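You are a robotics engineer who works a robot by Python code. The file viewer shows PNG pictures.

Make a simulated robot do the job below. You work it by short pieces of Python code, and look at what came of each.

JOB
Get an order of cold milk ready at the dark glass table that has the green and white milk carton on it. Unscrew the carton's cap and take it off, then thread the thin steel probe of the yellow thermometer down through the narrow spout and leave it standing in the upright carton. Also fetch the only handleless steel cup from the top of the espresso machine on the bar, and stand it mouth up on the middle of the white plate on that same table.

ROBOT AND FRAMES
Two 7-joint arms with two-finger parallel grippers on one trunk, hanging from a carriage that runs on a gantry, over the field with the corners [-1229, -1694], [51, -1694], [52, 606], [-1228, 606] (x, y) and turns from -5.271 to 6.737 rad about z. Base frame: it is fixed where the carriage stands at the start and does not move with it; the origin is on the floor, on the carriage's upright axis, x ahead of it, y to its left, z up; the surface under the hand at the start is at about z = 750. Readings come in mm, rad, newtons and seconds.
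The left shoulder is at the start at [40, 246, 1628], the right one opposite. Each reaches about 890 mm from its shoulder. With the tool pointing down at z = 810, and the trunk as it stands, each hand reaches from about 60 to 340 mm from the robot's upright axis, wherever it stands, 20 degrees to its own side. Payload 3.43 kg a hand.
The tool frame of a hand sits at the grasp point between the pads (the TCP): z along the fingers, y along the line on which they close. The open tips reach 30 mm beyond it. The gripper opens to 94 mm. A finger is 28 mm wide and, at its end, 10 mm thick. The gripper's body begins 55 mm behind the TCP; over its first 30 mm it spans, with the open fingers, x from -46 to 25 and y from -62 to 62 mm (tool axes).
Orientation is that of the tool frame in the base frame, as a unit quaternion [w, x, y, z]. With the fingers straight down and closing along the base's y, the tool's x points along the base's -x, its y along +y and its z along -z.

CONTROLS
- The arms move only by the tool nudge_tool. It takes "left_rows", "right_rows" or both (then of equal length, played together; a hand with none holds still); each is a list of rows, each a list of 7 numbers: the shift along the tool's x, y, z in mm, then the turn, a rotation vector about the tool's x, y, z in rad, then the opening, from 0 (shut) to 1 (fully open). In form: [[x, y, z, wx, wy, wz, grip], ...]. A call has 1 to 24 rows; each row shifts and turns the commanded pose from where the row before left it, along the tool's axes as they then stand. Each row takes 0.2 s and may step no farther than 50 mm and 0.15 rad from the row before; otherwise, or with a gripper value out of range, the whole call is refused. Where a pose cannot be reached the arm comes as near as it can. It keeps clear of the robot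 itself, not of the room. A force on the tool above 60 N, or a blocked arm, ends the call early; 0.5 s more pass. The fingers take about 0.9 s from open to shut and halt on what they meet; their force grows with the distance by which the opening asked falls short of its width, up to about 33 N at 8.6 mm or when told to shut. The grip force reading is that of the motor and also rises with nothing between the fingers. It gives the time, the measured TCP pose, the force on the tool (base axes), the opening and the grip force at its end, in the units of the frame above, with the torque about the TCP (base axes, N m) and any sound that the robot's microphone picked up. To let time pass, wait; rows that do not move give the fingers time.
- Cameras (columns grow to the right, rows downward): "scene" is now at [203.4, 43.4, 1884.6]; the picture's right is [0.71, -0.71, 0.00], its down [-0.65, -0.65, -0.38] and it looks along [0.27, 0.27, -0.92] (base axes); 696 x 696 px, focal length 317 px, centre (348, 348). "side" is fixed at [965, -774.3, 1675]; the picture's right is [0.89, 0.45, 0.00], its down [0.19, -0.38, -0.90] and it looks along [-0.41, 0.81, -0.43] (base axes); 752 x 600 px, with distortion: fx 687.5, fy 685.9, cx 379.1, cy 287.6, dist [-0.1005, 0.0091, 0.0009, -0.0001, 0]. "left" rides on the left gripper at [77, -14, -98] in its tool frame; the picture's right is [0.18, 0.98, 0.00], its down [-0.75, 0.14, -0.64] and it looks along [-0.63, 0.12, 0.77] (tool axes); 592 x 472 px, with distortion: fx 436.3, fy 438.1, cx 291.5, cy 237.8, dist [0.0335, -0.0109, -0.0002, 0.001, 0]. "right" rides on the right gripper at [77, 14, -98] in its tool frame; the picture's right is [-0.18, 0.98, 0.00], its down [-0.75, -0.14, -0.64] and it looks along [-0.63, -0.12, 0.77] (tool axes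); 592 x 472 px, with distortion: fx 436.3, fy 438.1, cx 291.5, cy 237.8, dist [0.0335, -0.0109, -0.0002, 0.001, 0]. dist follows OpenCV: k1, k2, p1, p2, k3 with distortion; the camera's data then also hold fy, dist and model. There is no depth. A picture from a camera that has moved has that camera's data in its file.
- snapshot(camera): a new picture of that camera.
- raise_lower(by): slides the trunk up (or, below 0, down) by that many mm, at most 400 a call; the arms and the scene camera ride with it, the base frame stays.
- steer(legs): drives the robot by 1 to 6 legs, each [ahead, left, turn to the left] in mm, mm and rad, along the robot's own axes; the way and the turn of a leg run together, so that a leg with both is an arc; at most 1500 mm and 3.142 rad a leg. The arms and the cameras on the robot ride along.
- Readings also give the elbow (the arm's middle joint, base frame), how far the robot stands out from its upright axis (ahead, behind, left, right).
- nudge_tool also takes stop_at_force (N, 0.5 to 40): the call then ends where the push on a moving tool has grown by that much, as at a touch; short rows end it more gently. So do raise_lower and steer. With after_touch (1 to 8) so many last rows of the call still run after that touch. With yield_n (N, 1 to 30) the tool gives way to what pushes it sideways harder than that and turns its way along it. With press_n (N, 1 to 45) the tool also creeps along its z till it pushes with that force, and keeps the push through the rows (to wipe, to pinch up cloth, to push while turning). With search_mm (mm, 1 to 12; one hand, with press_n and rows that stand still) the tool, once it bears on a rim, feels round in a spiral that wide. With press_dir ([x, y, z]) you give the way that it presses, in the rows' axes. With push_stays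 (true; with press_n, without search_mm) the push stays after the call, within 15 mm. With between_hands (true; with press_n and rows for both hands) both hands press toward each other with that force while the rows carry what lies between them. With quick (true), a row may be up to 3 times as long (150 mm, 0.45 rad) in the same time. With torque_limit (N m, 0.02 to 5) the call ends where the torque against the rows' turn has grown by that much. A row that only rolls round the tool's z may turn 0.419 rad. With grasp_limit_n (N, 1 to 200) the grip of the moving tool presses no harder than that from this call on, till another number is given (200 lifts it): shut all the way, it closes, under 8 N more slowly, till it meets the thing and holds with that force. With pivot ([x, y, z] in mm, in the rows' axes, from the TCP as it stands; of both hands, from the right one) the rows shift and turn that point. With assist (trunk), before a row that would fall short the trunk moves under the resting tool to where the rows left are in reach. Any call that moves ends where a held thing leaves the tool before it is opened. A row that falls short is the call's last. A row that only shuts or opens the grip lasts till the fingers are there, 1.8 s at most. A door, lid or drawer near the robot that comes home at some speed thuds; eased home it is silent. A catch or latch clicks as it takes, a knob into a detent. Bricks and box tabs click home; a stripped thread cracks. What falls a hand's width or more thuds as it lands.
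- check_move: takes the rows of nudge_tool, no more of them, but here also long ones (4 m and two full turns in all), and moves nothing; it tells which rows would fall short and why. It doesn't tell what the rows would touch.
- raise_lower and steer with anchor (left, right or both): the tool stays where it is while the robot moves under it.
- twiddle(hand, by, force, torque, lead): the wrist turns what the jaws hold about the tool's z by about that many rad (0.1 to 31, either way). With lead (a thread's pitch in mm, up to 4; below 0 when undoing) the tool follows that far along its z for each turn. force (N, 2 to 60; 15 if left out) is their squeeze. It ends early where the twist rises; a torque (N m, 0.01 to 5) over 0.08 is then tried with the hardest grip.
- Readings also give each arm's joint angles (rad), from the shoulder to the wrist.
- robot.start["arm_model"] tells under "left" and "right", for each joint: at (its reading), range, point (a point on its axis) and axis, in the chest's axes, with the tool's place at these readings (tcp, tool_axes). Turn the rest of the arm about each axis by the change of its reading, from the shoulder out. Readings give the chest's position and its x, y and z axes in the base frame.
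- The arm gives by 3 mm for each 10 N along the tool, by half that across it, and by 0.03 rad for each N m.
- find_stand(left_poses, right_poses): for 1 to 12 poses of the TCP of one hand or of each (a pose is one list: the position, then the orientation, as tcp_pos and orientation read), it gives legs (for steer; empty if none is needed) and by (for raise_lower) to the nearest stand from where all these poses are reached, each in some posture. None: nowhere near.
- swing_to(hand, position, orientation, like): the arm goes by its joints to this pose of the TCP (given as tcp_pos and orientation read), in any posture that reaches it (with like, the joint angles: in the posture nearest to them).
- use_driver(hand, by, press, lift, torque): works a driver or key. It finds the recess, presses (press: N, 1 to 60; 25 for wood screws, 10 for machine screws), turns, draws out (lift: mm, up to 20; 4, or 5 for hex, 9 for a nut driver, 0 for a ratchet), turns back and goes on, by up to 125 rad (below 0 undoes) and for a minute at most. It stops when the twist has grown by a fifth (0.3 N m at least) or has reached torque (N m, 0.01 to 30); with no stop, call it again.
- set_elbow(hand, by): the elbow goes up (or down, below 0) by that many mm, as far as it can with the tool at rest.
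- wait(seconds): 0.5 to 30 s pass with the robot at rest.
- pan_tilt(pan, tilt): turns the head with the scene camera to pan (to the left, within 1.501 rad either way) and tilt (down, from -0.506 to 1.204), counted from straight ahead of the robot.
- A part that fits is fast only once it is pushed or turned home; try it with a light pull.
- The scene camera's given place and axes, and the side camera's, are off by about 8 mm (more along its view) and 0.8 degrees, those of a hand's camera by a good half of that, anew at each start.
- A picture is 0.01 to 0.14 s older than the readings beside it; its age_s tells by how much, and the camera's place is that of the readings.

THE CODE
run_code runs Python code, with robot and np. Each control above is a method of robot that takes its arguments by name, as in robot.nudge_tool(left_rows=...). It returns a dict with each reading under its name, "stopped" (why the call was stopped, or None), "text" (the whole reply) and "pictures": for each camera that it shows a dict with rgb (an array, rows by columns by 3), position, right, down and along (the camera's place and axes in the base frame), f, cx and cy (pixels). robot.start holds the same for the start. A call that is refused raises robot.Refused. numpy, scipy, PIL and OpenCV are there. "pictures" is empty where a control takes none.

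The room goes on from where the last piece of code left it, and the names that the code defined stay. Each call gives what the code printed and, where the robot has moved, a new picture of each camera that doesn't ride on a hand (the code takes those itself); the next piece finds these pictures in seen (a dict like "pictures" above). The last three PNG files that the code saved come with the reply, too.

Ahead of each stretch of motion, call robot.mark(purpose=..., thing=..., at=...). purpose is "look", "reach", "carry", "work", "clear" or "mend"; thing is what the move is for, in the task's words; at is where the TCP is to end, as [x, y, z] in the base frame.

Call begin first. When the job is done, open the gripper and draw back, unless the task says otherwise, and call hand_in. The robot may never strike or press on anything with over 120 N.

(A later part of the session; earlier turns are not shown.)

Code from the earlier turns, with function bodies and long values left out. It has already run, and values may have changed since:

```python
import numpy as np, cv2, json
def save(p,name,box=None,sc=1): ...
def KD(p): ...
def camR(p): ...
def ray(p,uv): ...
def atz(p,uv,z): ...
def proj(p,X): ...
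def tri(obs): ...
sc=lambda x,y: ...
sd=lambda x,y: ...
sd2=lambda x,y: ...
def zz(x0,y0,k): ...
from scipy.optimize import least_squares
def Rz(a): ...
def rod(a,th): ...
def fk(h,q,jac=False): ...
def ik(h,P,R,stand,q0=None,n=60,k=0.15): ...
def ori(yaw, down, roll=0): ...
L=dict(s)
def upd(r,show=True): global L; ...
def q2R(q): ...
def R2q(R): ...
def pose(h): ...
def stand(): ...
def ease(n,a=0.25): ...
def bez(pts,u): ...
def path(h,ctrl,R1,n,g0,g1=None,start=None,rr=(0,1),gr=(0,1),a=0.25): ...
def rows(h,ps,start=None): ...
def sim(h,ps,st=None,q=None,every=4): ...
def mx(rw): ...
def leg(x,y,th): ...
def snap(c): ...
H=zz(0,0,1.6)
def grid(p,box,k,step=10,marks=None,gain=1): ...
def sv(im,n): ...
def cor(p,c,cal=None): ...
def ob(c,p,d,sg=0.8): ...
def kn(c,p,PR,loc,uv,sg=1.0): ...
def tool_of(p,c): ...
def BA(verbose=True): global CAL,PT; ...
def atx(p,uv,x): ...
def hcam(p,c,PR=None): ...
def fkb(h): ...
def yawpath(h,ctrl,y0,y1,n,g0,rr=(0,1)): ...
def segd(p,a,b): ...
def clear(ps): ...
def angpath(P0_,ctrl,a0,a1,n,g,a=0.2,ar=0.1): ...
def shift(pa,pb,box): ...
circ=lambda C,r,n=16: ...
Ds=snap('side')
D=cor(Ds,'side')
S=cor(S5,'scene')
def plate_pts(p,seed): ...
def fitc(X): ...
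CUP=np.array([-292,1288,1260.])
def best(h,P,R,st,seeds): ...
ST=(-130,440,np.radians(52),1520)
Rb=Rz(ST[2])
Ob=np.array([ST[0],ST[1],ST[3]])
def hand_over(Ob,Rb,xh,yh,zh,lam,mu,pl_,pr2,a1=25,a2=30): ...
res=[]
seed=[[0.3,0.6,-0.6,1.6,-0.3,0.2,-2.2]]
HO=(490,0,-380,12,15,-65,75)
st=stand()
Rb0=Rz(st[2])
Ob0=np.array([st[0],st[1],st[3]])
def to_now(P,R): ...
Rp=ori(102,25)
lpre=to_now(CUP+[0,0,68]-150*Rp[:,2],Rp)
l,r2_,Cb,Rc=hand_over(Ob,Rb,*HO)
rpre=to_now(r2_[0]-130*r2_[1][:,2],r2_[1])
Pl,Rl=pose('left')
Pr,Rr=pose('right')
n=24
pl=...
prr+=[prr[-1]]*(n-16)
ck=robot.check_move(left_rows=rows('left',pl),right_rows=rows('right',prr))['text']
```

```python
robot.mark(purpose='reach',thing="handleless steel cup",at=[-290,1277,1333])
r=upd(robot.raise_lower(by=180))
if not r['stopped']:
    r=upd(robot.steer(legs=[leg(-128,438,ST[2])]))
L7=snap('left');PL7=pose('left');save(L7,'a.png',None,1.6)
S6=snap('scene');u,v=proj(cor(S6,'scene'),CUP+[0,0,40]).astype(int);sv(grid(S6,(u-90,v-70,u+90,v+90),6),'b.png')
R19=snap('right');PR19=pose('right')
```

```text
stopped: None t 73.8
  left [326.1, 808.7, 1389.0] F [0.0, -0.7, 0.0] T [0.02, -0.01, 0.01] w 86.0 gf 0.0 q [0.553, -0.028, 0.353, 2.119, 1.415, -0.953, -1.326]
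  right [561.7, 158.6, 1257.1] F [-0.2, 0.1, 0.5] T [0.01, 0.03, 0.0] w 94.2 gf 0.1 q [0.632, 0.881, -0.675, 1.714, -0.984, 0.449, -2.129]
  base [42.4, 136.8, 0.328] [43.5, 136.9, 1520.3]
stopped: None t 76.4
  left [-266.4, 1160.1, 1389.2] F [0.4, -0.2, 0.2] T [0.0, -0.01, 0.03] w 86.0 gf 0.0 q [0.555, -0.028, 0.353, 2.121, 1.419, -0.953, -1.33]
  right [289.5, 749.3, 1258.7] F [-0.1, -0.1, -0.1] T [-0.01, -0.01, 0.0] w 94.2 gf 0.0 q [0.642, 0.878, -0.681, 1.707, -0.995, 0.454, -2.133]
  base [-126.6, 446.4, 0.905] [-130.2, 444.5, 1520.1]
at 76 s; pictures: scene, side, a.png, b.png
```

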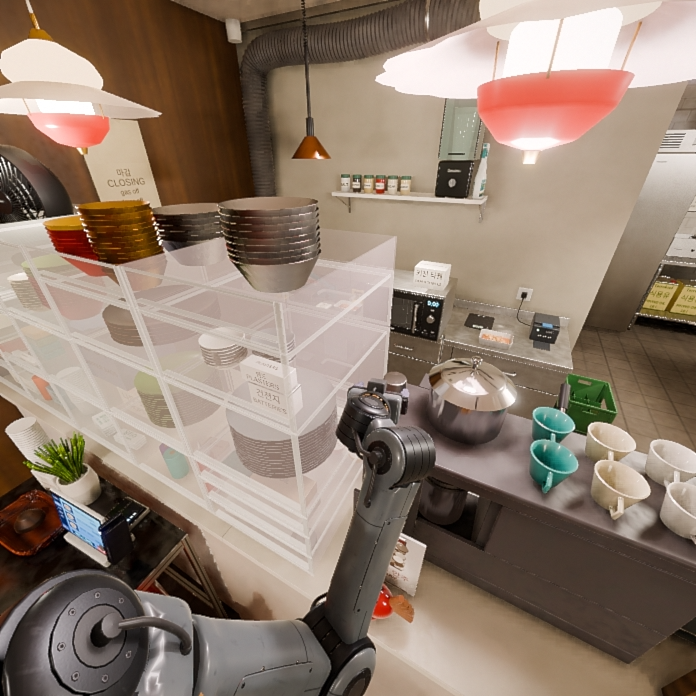

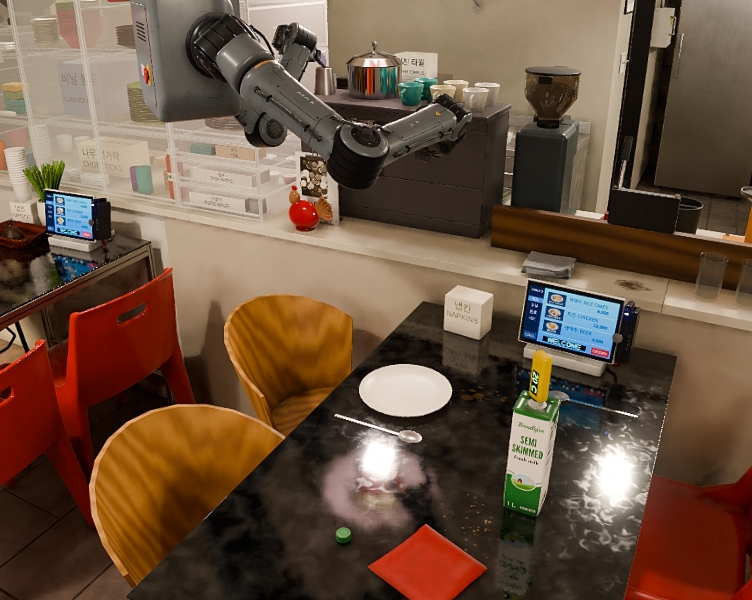

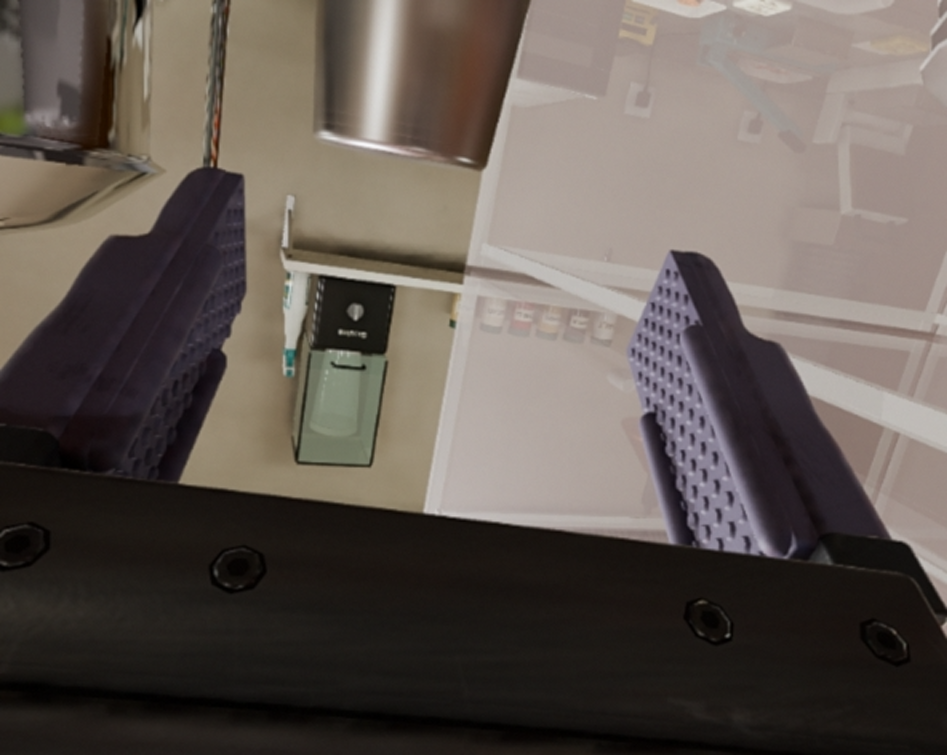

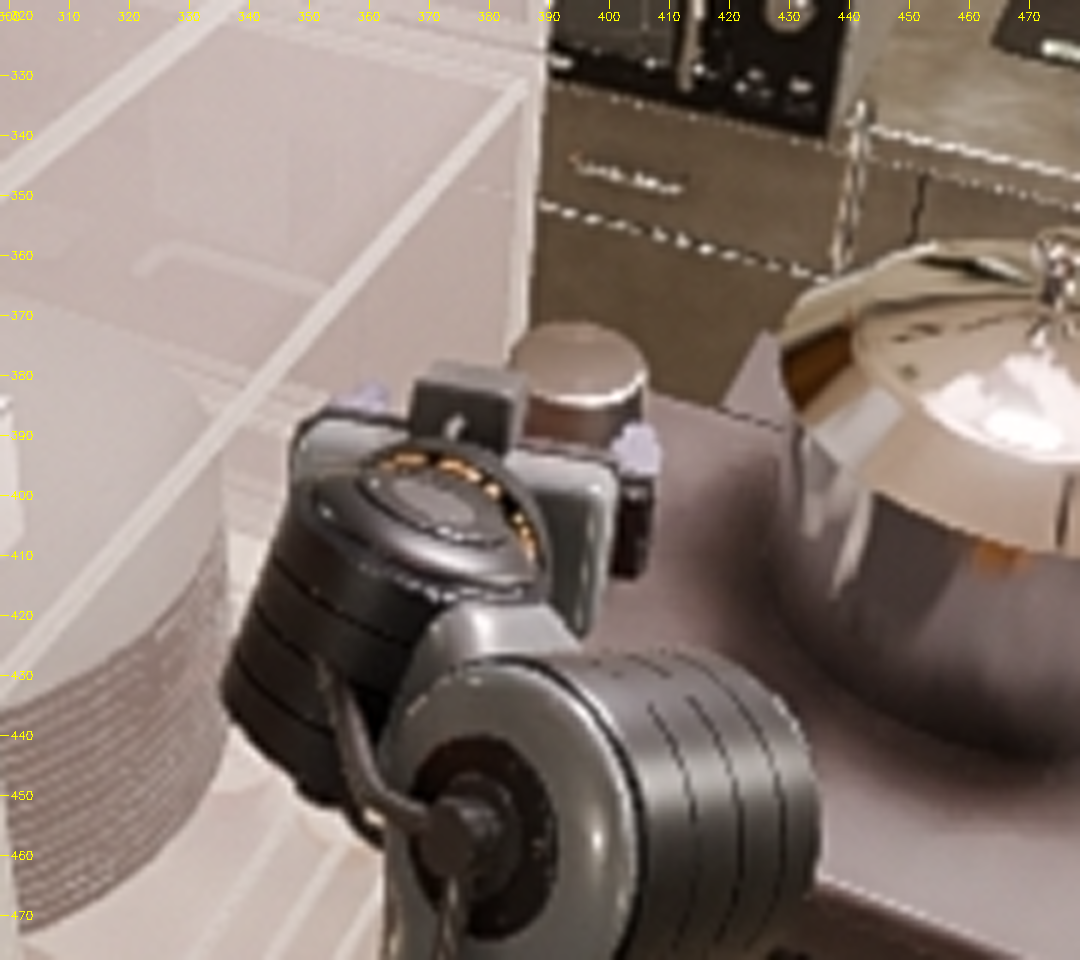

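```python
cl=hcam(L7,'left',PL7);S6c=cor(S6,'scene')
X,e=tri([(cl,H(400,149)),(S6c,(395.3,378))]);print(X,e)
print(tri([(cl,H(400,149)),(S6c,(395.3,378)),(S,(152.3,269)),(D,(323.6,67.2))]))
a=ray(cl,H(314,131))[1];b=ray(cl,H(487,165))[1];dd=np.linalg.norm(X-cl['position']);print('base dia',2*dd*np.sin(np.arccos(a@b)/2),dd)
print('case far top',tri([(S6c,(397,236)),(S,(115,151))]),'near top',tri([(S6c,(279,303)),(S,(0,203))]))
print('case near bottom',tri([(S6c,(311,570)),(S,(133,460))]))
P,R=PL7
print('finger check',proj(S6c,[P+R@[-14,-48,30],P+R@[-14,48,30]]))
print('dome',tri([(S6c,(474.5,361)),(S,(208.7,235.5)),(D,(373.9,43.3))]))
print(L['left_elbow'])
```

```text
[-274.313 1275.311 1349.935] [0.4, 0.4]
(array([-275.423, 1266.867, 1353.33 ]), [3.8, 4.4, 6.7, 0.6])
base dia 55.61737939031834 238.22275087535178
case far top (array([-350.517, 1416.781, 1653.351]), [3.1, 3.1]) near top (array([-509.195, 1153.73 , 1549.6  ]), [0.8, 0.8])
case near bottom (array([-367.374,  980.647,  869.483]), [3.2, 3.2])
finger check [[405.246 387.422]
 [362.419 380.236]]
dome (array([-108.303, 1305.277, 1435.933]), [1.3, 3.8, 2.9])
[-177.8, 788.2, 1246.6]
at 76 s; pictures: none, as the robot has not moved
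```

```python
CT=np.array([-274.3,1274,1350.5]);Rp=ori(100,25)
G=CT-[0,0,20]-12*Rp[:,2]
robot.mark(purpose='reach',thing="handleless steel cup",at=[float(v) for v in G.round()])
pl=path('left',[G-32*Rp[:,2]],Rp,7,0.92,0.9)
ck=robot.check_move(left_rows=rows('left',pl+[(G,Rp,0.9)]))['text'];print(ck);sim('left',pl,every=3)
if ck.startswith('every'):
    r=upd(robot.nudge_tool(left_rows=rows('left',pl)))
    L8=snap('left');PL8=pose('left');save(L8,'a.png',None,1.6)
    sv(np.vstack([grid(L7,(140,0,400,125),4,step=20),grid(L8,(140,110,400,250),4,step=20)]),'b.png')
    S7=snap('scene');sv(grid(S7,(330,330,470,450),7),'c.png')
```

```text
every row is in reach
left 0 [-266. 1165. 1387.] [ 0.59 -0.12  0.44  2.12  1.3  -0.91 -1.33] 0.0 0.17 elb [-148.  779. 1256.] wr [-231.  997. 1467.]
left 3 [-267. 1204. 1366.] [ 0.52 -0.02  0.44  1.98  1.09 -0.97 -1.02] 0.0 0.38 elb [-185.  784. 1240.] wr [-235. 1035. 1446.]
left 6 [-267. 1235. 1349.] [ 0.45  0.1   0.4   1.88  0.9  -1.01 -0.72] 0.0 0.5 elb [-227.  791. 1230.] wr [-237. 1065. 1429.]
stopped: None t 78.1
  left [-268.9, 1236.2, 1350.0] F [-0.1, -0.8, -0.1] T [-0.02, 0.0, -0.04] w 86.0 gf 0.1 q [0.565, -0.059, 0.546, 1.874, 0.867, -0.923, -0.913]
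  right [289.3, 749.7, 1258.6] F [0.9, 0.0, 0.4] T [0.02, -0.04, 0.0] w 94.2 gf 0.0 q [0.642, 0.878, -0.681, 1.707, -0.995, 0.454, -2.135]
  base [-126.9, 446.8, 0.905] [-130.3, 444.8, 1520.4]
  extra {"left joints allow a turn about the tool's z of": [5.236, -4.363]}
at 78 s; pictures: scene, side, a.png, b.png, c.png
```

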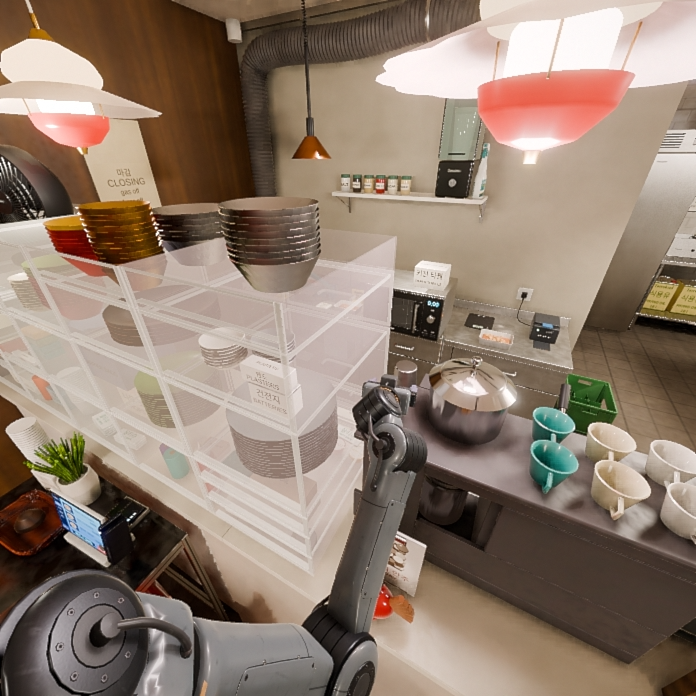

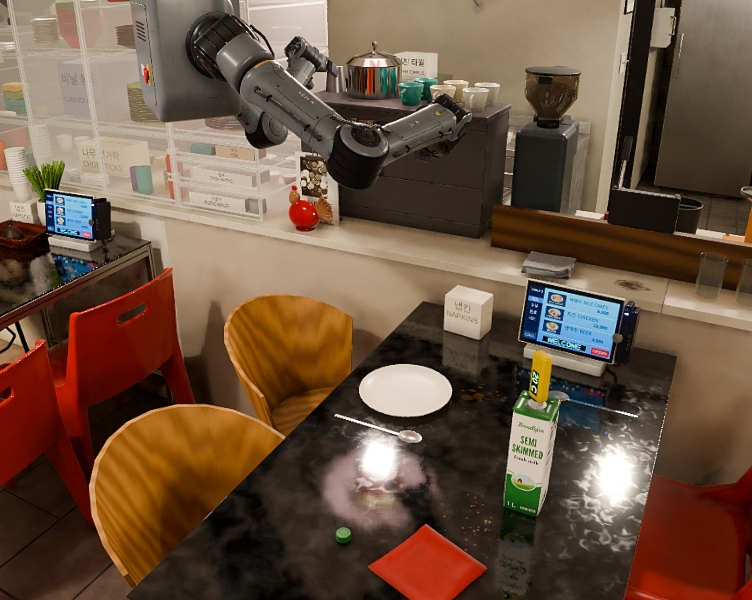

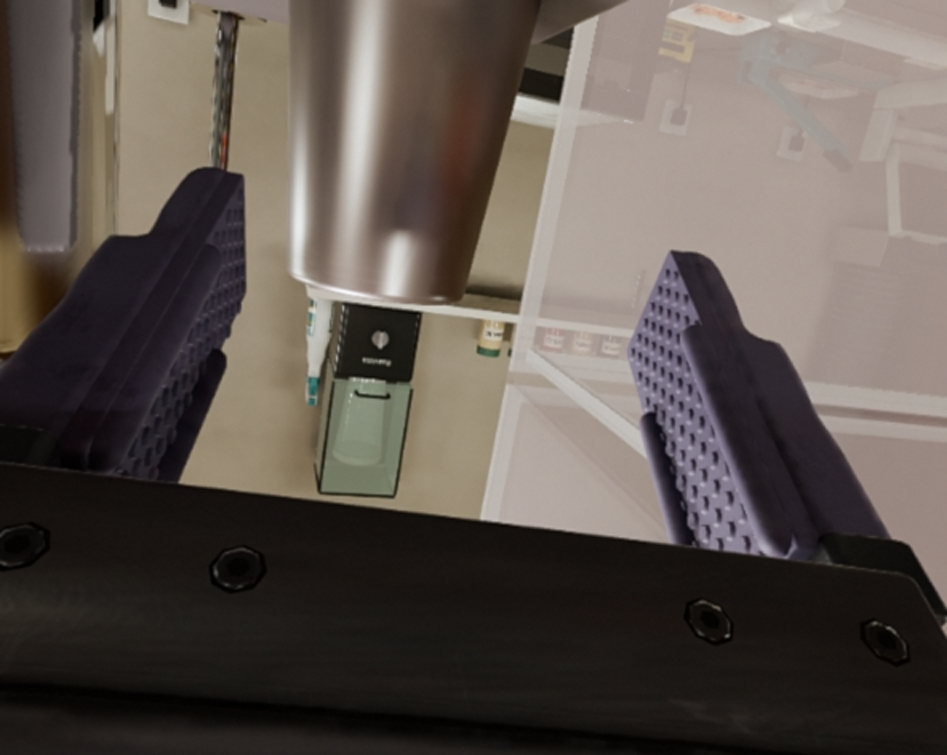

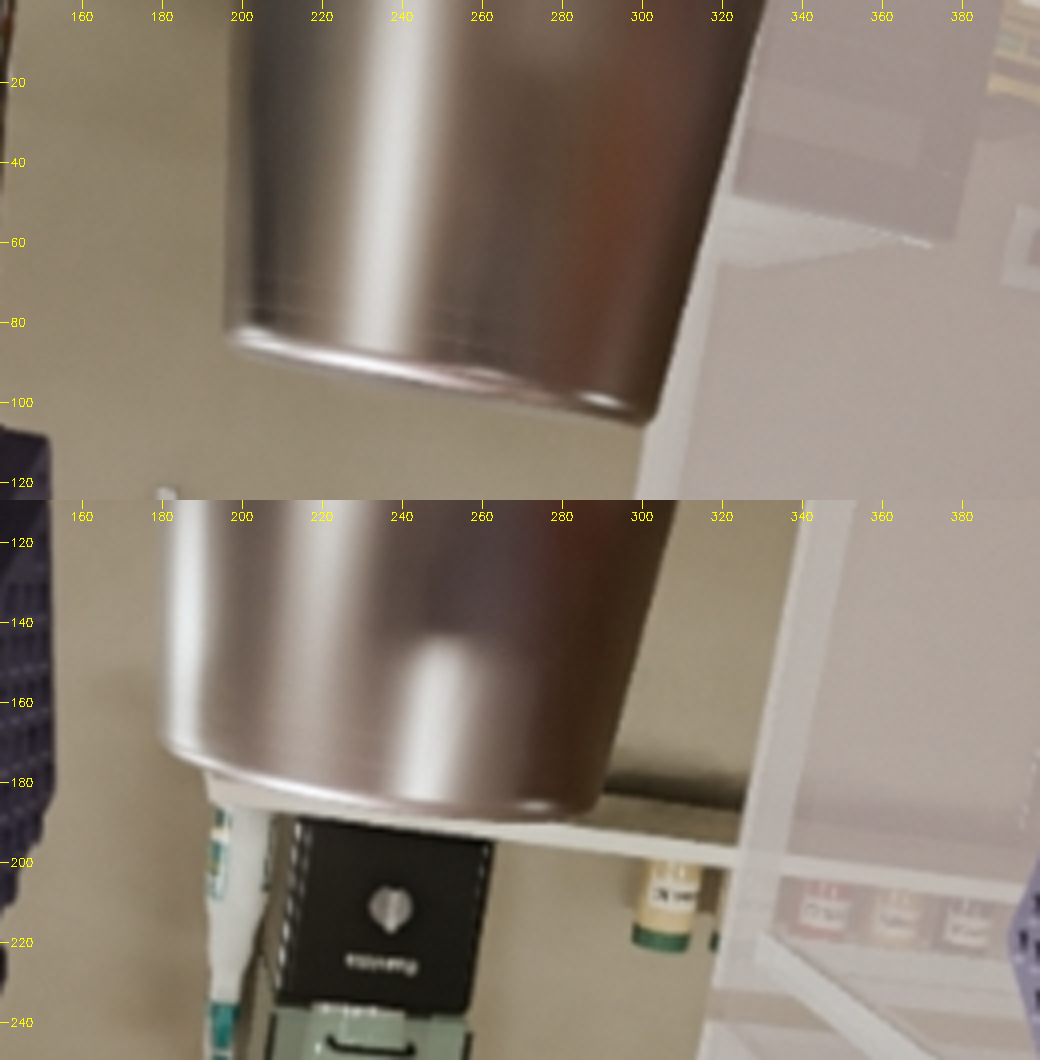

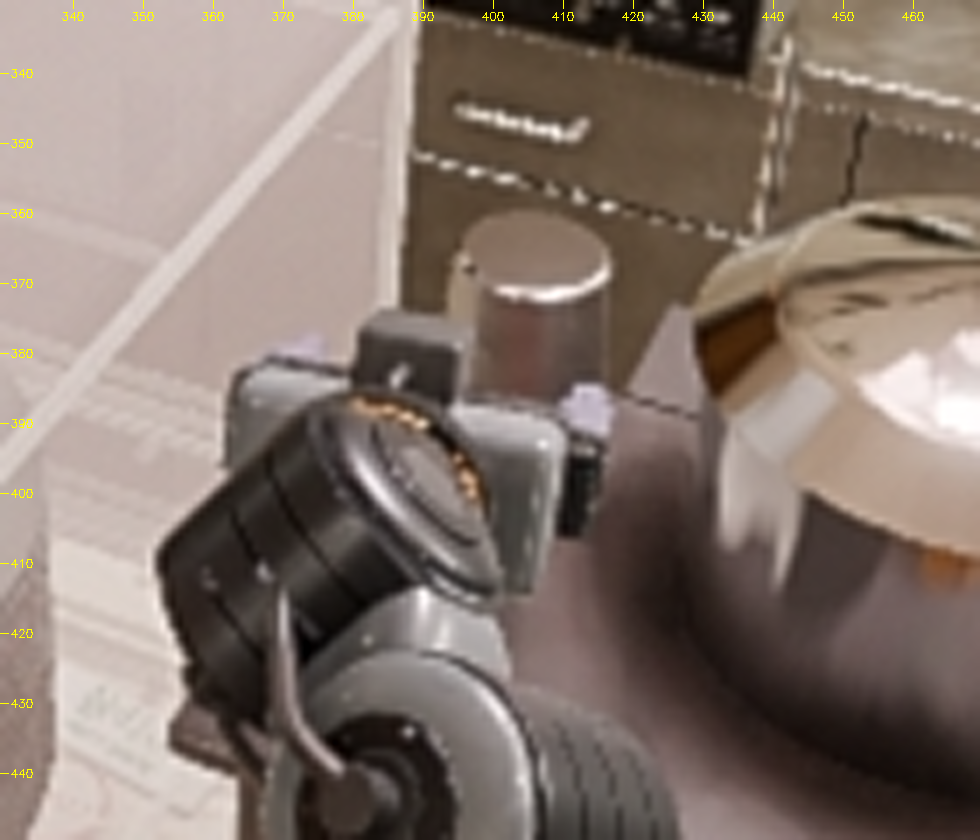

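```python
L9=snap('left');S8=snap('scene');D8=snap('side')
print(shift(L8,L9,(170,120,320,200)),shift(S7,S8,(390,355,420,385)))
cl=hcam(L9,'left',PL8);S8c=cor(S8,'scene')
X,e=tri([(cl,(234.8,178.5)),(S8c,(406,366))]);print(X,e)
a=ray(cl,(180,169))[1];b=ray(cl,(289.5,186))[1];dd=np.linalg.norm(X-cl['position']);print('base dia',2*dd*np.sin(np.arccos(a@b)/2),dd)
c7=hcam(L7,'left',PL7);a=ray(c7,(195.5,84))[1];b=ray(c7,(304,103.5))[1];print('before',2*238.2*np.sin(np.arccos(a@b)/2))
P,R=PL8;print('finger check',proj(S8c,[P+R@[-14,-48,30],P+R@[-14,48,30]]))
sv(np.vstack([grid(Ds,(270,30,420,110),7),grid(D8,(270,30,420,110),7,marks=proj(D,[X,X-[0,0,88]]))]),'a.png')
print('dome edge',[ray(cl,H(*uv)) for uv in [(118,20),(116,220)]])
print('dome left',[atz(S8c,(428.5,378),z) for z in (1350,1360)],[atz(S8c,(517,398),z) for z in (1350,1360)])
print('case far edge',tri([(cl,H(510,352)),(S8c,(387,331))]),tri([(c7,H(478,248)),(S8c,(387,331))]))
sv(grid(S8,(220,220,540,600),3,step=20),'b.png')
```

```text
(0, 0, 0.9997838735580444) (0, 0, 0.9994659423828125)
[-267.797 1334.624 1352.46 ] [0.7, 0.7]
base dia 54.4316253878798 222.62812332568737
before 55.72544166578489
finger check [[413.708 383.284]
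 [375.151 375.912]]
dome edge [(array([-235.55 , 1116.427, 1322.24 ]), array([ 0.189,  0.974, -0.127])), (array([-235.55 , 1116.427, 1322.24 ]), array([0.184, 0.978, 0.099]))]
dome left [array([-201.489, 1314.343, 1350.   ]), array([-198.928, 1300.627, 1360.   ])] [array([  -2.813, 1334.129, 1350.   ]), array([  -4.443, 1319.995, 1360.   ])]
case far edge (array([-355.674, 1427.689, 1388.777]), [4.3, 4.3]) (array([-359.416, 1428.859, 1387.399]), [1.2, 1.2])
at 78 s; pictures: a.png, b.png
```

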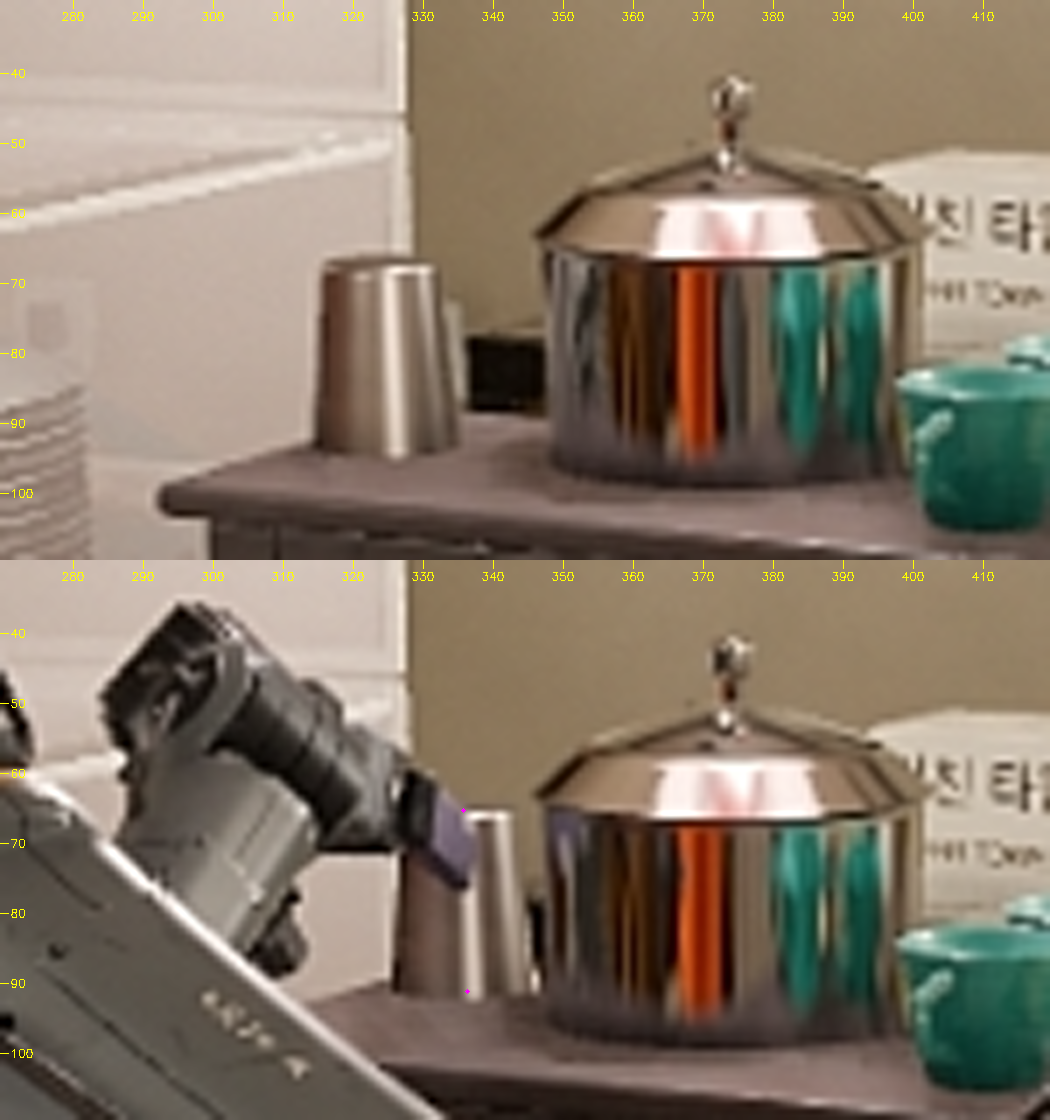

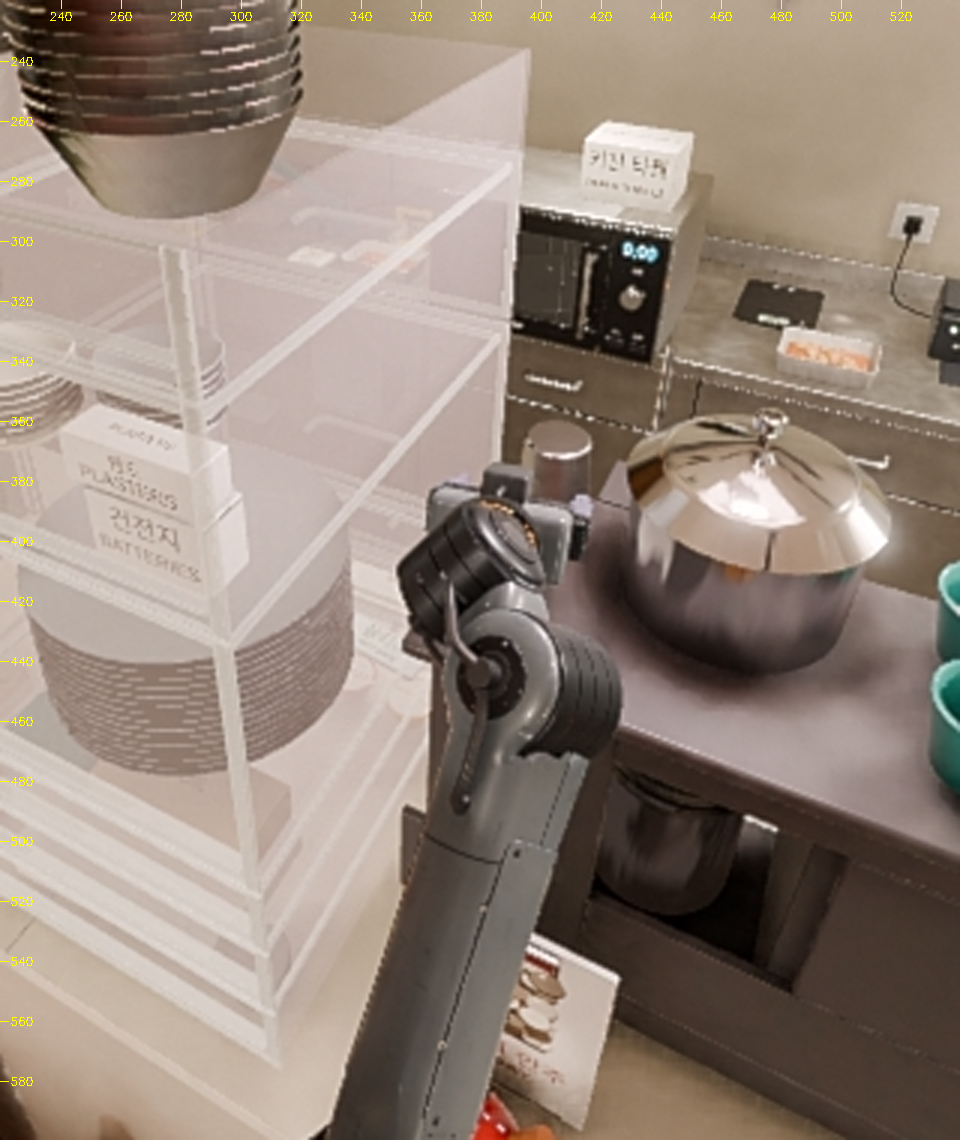

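```python
CT=np.array([-267.8,1335,1352.]);Rp=ori(88,25);G=CT-[0,0,20]-12*Rp[:,2]
robot.mark(purpose='reach',thing="handleless steel cup",at=[float(v) for v in G.round()])
pl=path('left',[G-40*Rp[:,2]-[0,0,8],G],Rp,9,0.9,0.83,rr=(0,0.55),gr=(0,0.3))
ck=robot.check_move(left_rows=rows('left',pl))['text'];print(ck,G);sim('left',pl,every=3)
if ck.startswith('every'):
    r=upd(robot.nudge_tool(left_rows=rows('left',pl)))
    L10=snap('left');PL10=pose('left');cl=hcam(L10,'left')
    sv(grid(L10,(0,0,592,472),1.8,step=50,marks=proj(cl,circ(CT,27.3,24))),'a.png')
    S9=snap('scene');sv(grid(S9,(330,330,470,450),7),'b.png');sv(grid(snap('side'),(270,30,420,110),7),'c.png')
```

```text
every row is in reach [-268.18  1324.131 1337.071]
left 0 [-269. 1240. 1350.] [ 0.53 -0.    0.51  1.87  0.84 -0.97 -0.83] 0.0 0.4 elb [-191.  790. 1242.] wr [-242. 1070. 1431.]
left 3 [-269. 1274. 1346.] [ 0.52  0.06  0.63  1.79  0.39 -1.06 -0.54] 0.0 0.46 elb [-213.  801. 1240.] wr [-267. 1102. 1427.]
left 6 [-269. 1311. 1340.] [ 0.56  0.13  0.67  1.65  0.19 -1.02 -0.39] 0.0 0.53 elb [-226.  823. 1251.] wr [-275. 1139. 1420.]
left 8 [-268. 1324. 1337.] [ 0.56  0.17  0.64  1.59  0.15 -1.   -0.32] 0.0 0.57 elb [-238.  831. 1254.] wr [-274. 1152. 1417.]
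stopped: None t 80.2
  left [-267.8, 1323.2, 1337.1] F [0.2, 0.9, -0.4] T [-0.03, 0.02, 0.01] w 79.0 gf 0.2 q [0.726, 0.0, 0.813, 1.59, 0.291, -0.946, -0.717]
  right [289.3, 749.8, 1258.7] F [0.6, 0.0, 0.6] T [0.01, 0.0, -0.01] w 94.2 gf 0.1 q [0.642, 0.878, -0.681, 1.707, -0.995, 0.454, -2.135]
  base [-126.9, 446.8, 0.905] [-130.4, 444.8, 1520.4]
  extra {"left joints allow a turn about the tool's z of": [4.712, -5.76]}
at 80 s; pictures: scene, side, a.png, b.png, c.png
```

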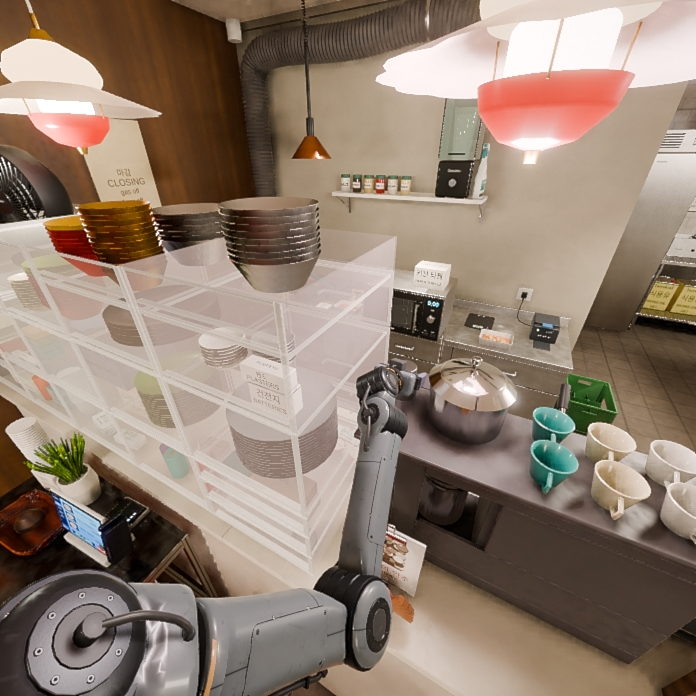

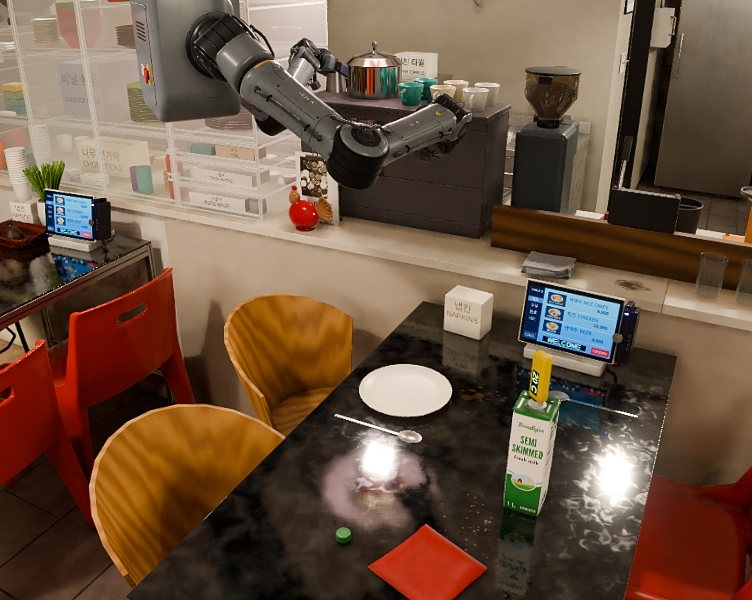

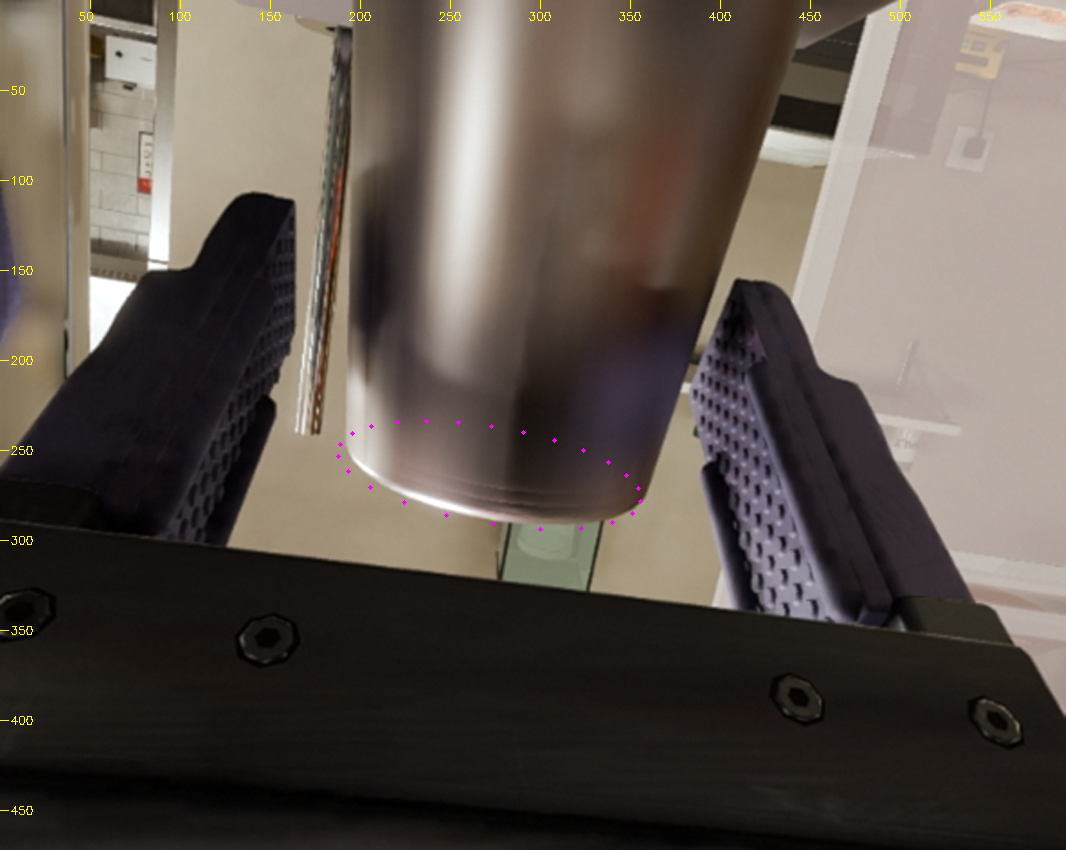

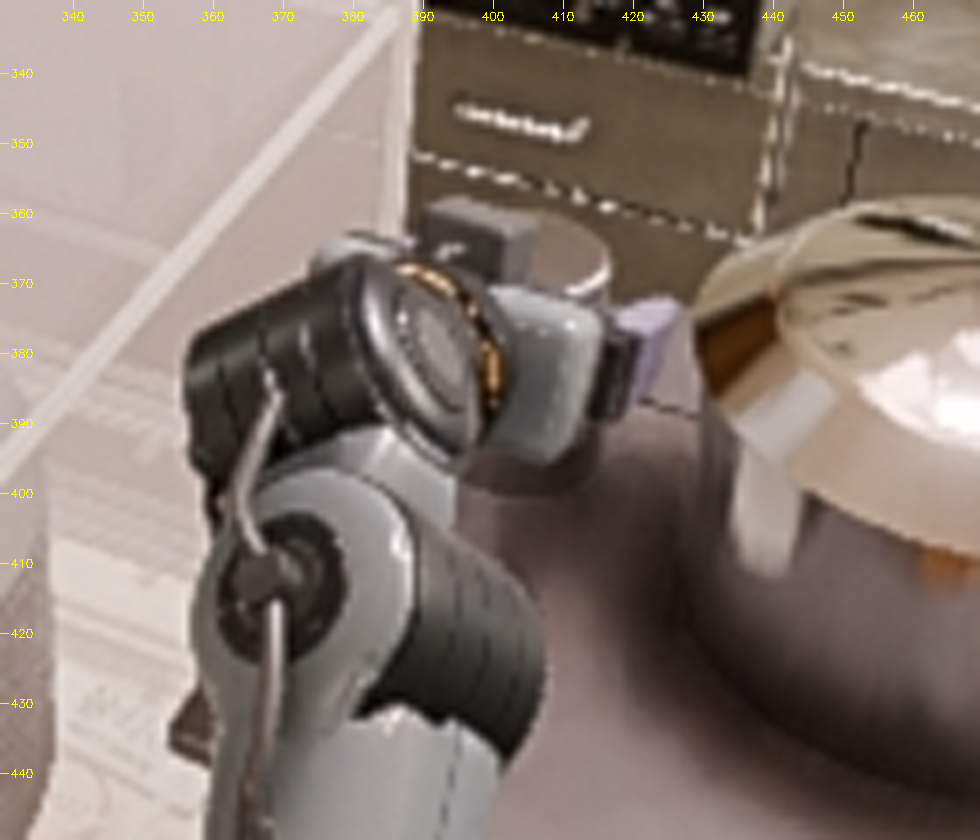

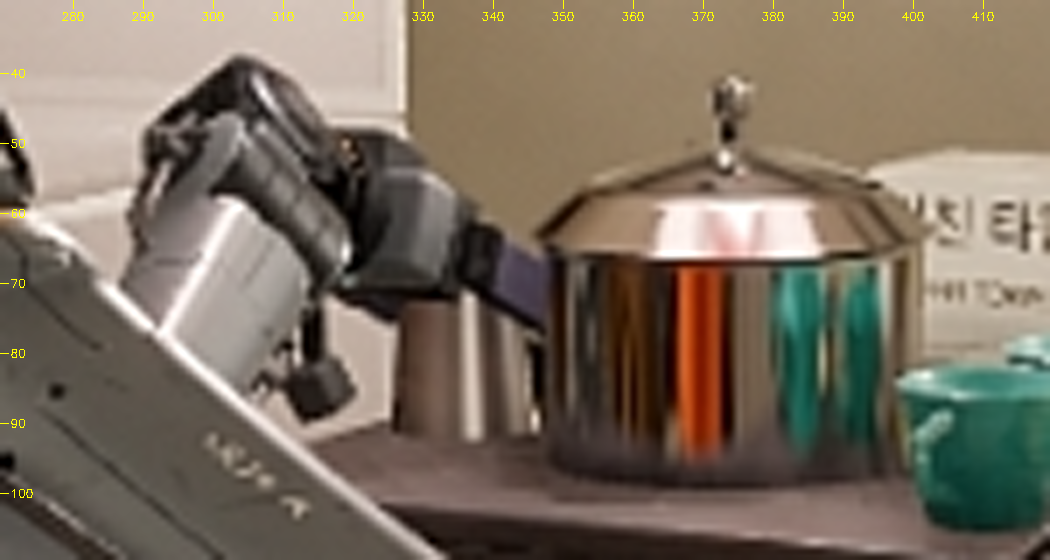

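```python
ZZ=zz(0,0,1.8)
def side_res(cam,uv,B,a,r0,k):
    o,v=ray(cam,uv);hs=np.linspace(-20,130,301);t=np.linspace(60,420,1441)
    Pp=o+t[:,None]*v-B;h=Pp@a;rr=np.linalg.norm(Pp-h[:,None]*a,axis=1)
    return (rr-(r0+k*h)).min()
def ring_res(cam,uv,Cc,a,r):
    e1=np.cross(a,[0.3,0.5,0.1]);e1/=np.linalg.norm(e1);e2=np.cross(a,e1);th_=np.linspace(0,2*np.pi,720)
    pts=Cc+r*(np.cos(th_)[:,None]*e1+np.sin(th_)[:,None]*e2);q=proj(cam,pts).astype(np.float32)
    return cv2.pointPolygonTest(q.reshape(-1,1,2),(float(uv[0]),float(uv[1])),True)*np.linalg.norm(Cc-cam['position'])/cam['f']
c9=hcam(L9,'left',PL8);c10=hcam(L10,'left',PL10)
sides=[(c9,(180,165)),(c9,H(290,5)),(c9,(291,180)),(c9,H(537,20)),(c9,(309,110)),(c10,ZZ(347,440)),(c10,ZZ(350,250)),(c10,ZZ(646,490)),(c10,ZZ(793,55)),(c10,ZZ(725,250))]
rings=[(c9,(240,187.3)),(c9,(268,190)),(c9,(205,180)),(c10,ZZ(480,516)),(c10,ZZ(560,524)),(c10,ZZ(400,494))]
dn=np.array([0,0,-1.])
so=least_squares(lambda x:[side_res(c,uv,x[:3],dn,x[3],x[4]) for c,uv in sides]+[ring_res(c,uv,x[:3],dn,x[3]-1) for c,uv in rings],np.r_[CT,27.3,0.1],diff_step=None,x_scale=[1,1,1,1,.01],jac=lambda x:np.array([(np.array([side_res(c,uv,(x+d)[:3],dn,(x+d)[3],(x+d)[4]) for c,uv in sides]+[ring_res(c,uv,(x+d)[:3],dn,(x+d)[3]-1) for c,uv in rings])-np.array([side_res(c,uv,x[:3],dn,x[3],x[4]) for c,uv in sides]+[ring_res(c,uv,x[:3],dn,x[3]-1) for c,uv in rings]))/d.sum() for d in np.diag([.2,.2,.2,.2,.002])]).T)
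print(so.x,so.fun);P,R=PL10;print(R.T@(so.x[:3]-[0,0,20]-P));CF=so.x
```

```text
[-269.193 1338.188 1352.873   27.432    0.093] [-0.104 -0.186  0.397  0.3    0.094  0.151  0.157 -0.31  -0.036 -0.412 -0.179 -0.227  0.183  0.203  0.161 -0.148]
[-2.371  1.882 15.339]
at 80 s; pictures: none, as the robot has not moved
```

```python
r=upd(robot.nudge_tool(left_rows=[[-1.6,1.5,3.4,0,0,0,0.76],[0,0,0,0,0,0,0]],grasp_limit_n=24))
L11=snap('left');PL11=pose('left');cl=hcam(L11,'left')
sv(grid(L11,(0,0,592,472),1.8,step=50,marks=proj(cl,circ(CF[:3],26.5,24))),'a.png')
P,R=PL11;CB_L=R.T@(CF[:3]-P);CA_L=R.T@dn;print(CB_L,CA_L)
st=stand();Rb=Rz(st[2]);Ob=np.array([st[0],st[1],st[3]])
l,r2_,Cb,Rc=hand_over(Ob,Rb,*HO);print(l[0],r2_[0],Cb)
def ang(Rm,ref=0):
    z=Rm[:,2];yaw=np.degrees(np.arctan2(z[1],z[0]));d=-np.degrees(np.arcsin(z[2]));M=ori(yaw,d).T@Rm;ro=np.degrees(np.arctan2(M[1,0],M[0,0]))
    return np.array([yaw,d,ro+360*round((ref-ro)/360)])
a1=ang(l[1],180);print(a1)
Pm=np.array([-205,1075,1365.]);am=(76,21,12)
p1=path('left',[P+[0,-5,30],[-275,1240,1372],[-270,1130,1372],Pm],ori(*am),11,0,rr=(0.55,1))
p2=angpath(Pm,[[-90,985,1350],[60,900,1230],l[0]],am,a1,24,0,ar=0.05)
r1=rows('left',p1);r2=rows('left',p2,start=p1[-1][:2]);allp=p1+p2
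print(mx(r1),mx(r2),robot.check_move(left_rows=rows('left',allp[::2]))['text']);sim('left',allp,every=2)
print([(p+R_@(CB_L+90*CA_L)).round() for p,R_,g in allp[::2]])
print([(p+R_@[90,-14,-110]).round() for p,R_,g in allp[::2]])
```

```text
stopped: None t 81.4
  left [-269.2, 1326.0, 1335.2] F [0.1, 0.4, 0.6] T [0.01, 0.02, 0.03] w 61.9 gf 21.5 q [0.733, 0.009, 0.82, 1.574, 0.283, -0.939, -0.714]
  right [289.2, 749.7, 1258.7] F [1.0, -0.6, 0.3] T [0.02, 0.01, -0.01] w 94.2 gf 0.0 q [0.642, 0.878, -0.681, 1.707, -0.995, 0.454, -2.135]
  base [-126.9, 446.8, 0.905] [-130.4, 444.8, 1520.4]
  extra {"left joints allow a turn about the tool's z of": [4.712, -5.76]}
[-21.138   0.435   3.72 ] [ 0.909 -0.003  0.416]
[ 166.88   833.646 1157.718] [ 202.65   827.992 1210.8  ] [ 172.266  830.148 1140.4  ]
[ -9.229  -7.559 171.789]
(np.float64(32.0), np.float64(0.091)) (np.float64(24.7), np.float64(0.156)) every row is in reach
left 0 [-269. 1323. 1343.] [ 0.71  0.03  0.79  1.6   0.29 -0.97 -0.67] 0.0 0.43 elb [-180.  834. 1277.] wr [-275. 1150. 1422.]
left 2 [-270. 1277. 1362.] [ 0.58  0.04  0.69  1.8   0.34 -1.09 -0.6 ] 0.0 0.44 elb [-197.  810. 1251.] wr [-275. 1104. 1441.]
left 4 [-266. 1213. 1368.] [ 0.39  0.05  0.57  2.03  0.43 -1.2  -0.52] 0.0 0.45 elb [-230.  770. 1219.] wr [-271. 1041. 1448.]
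left 6 [-252. 1151. 1369.] [ 0.25 -0.03  0.56  2.25  0.32 -1.26 -0.49] 0.0 0.27 elb [-238.  718. 1198.] wr [-268.  977. 1445.]
left 8 [-224. 1096. 1367.] [ 0.22 -0.28  0.71  2.41 -0.18 -1.25 -0.4 ] 0.0 0.1 elb [-182.  658. 1202.] wr [-259.  922. 1437.]
left 10 [-205. 1075. 1365.] [ 0.1  -0.18  0.7   2.46 -0.52 -1.22 -0.01] 0.0 0.05 elb [-230.  648. 1188.] wr [-248.  903. 1433.]
left 12 [-194. 1066. 1363.] [ 0.03  0.02  0.74  2.46 -0.98 -1.1   0.38] 0.0 0.05 elb [-300.  671. 1183.] wr [-254.  897. 1426.]
left 14 [-166. 1046. 1357.] [-0.17  0.18  0.61  2.49 -0.79 -0.93  0.19] 0.0 0.03 elb [-380.  654. 1191.] wr [-249.  884. 1411.]
left 16 [-128. 1019. 1343.] [-0.29  0.21  0.46  2.5  -0.58 -0.81 -0.19] 0.0 0.02 elb [-407.  628. 1198.] wr [-232.  867. 1389.]
left 18 [ -90.  993. 1325.] [-0.36  0.24  0.32  2.48 -0.44 -0.68 -0.55] 0.0 0.04 elb [-425.  614. 1204.] wr [-214.  854. 1364.]
left 20 [ -52.  968. 1305.] [-0.4   0.29  0.18  2.42 -0.34 -0.54 -0.88] 0.0 0.09 elb [-440.  615. 1211.] wr [-194.  846. 1335.]
left 22 [ -15.  945. 1282.] [-0.39  0.35  0.05  2.35 -0.28 -0.4  -1.17] 0.0 0.17 elb [-449.  628. 1215.] wr [-172.  841. 1304.]
left 24 [  22.  922. 1258.] [-0.35  0.41 -0.09  2.25 -0.23 -0.26 -1.44] 0.0 0.27 elb [-451.  651. 1217.] wr [-148.  839. 1272.]
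left 26 [  59.  900. 1233.] [-0.26  0.46 -0.23  2.13 -0.21 -0.12 -1.69] 0.0 0.38 elb [-444.  678. 1217.] wr [-121.  839. 1239.]
left 28 [  95.  878. 1208.] [-0.15  0.49 -0.39  1.99 -0.2   0.02 -1.94] 0.0 0.52 elb [-427.  707. 1215.] wr [ -92.  841. 1206.]
left 30 [ 131.  856. 1183.] [-0.01  0.5  -0.55  1.83 -0.19  0.17 -2.17] 0.0 0.68 elb [-401.  737. 1215.] wr [ -59.  843. 1172.]
left 32 [ 156.  840. 1165.] [ 0.13  0.51 -0.71  1.69 -0.17  0.32 -2.37] 0.0 0.63 elb [-376.  770. 1221.] wr [ -32.  852. 1146.]
left 34 [ 167.  834. 1158.] [ 0.25  0.54 -0.86  1.6  -0.12  0.44 -2.48] 0.0 0.52 elb [-361.  799. 1232.] wr [ -19.  864. 1133.]
[array([-269., 1335., 1270.]), array([-270., 1289., 1289.]), array([-266., 1226., 1296.]), array([-255., 1165., 1297.]), array([-231., 1113., 1296.]), array([-213., 1095., 1295.]), array([-209., 1093., 1297.]), array([-187., 1085., 1298.]), array([-149., 1070., 1295.]), array([-107., 1055., 1291.]), array([ -62., 1038., 1286.]), array([ -14., 1018., 1279.]), array([  35.,  993., 1272.]), array([  82.,  963., 1262.]), array([ 126.,  928., 1250.]), array([ 167.,  891., 1236.]), array([ 193.,  857., 1226.]), array([ 201.,  837., 1223.])]
[array([-260., 1185., 1307.]), array([-261., 1139., 1326.]), array([-256., 1076., 1332.]), array([-256., 1014., 1330.]), array([-251.,  962., 1323.]), array([-243.,  945., 1320.]), array([-258.,  948., 1316.]), array([-262.,  950., 1311.]), array([-247.,  951., 1303.]), array([-224.,  954., 1297.]), array([-194.,  958., 1290.]), array([-157.,  959., 1284.]), array([-115.,  955., 1277.]), array([ -72.,  946., 1269.]), array([ -28.,  930., 1258.]), array([  13.,  908., 1245.]), array([  42.,  890., 1234.]), array([  52.,  879., 1230.])]
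at 81 s; pictures: scene, side, a.png
```

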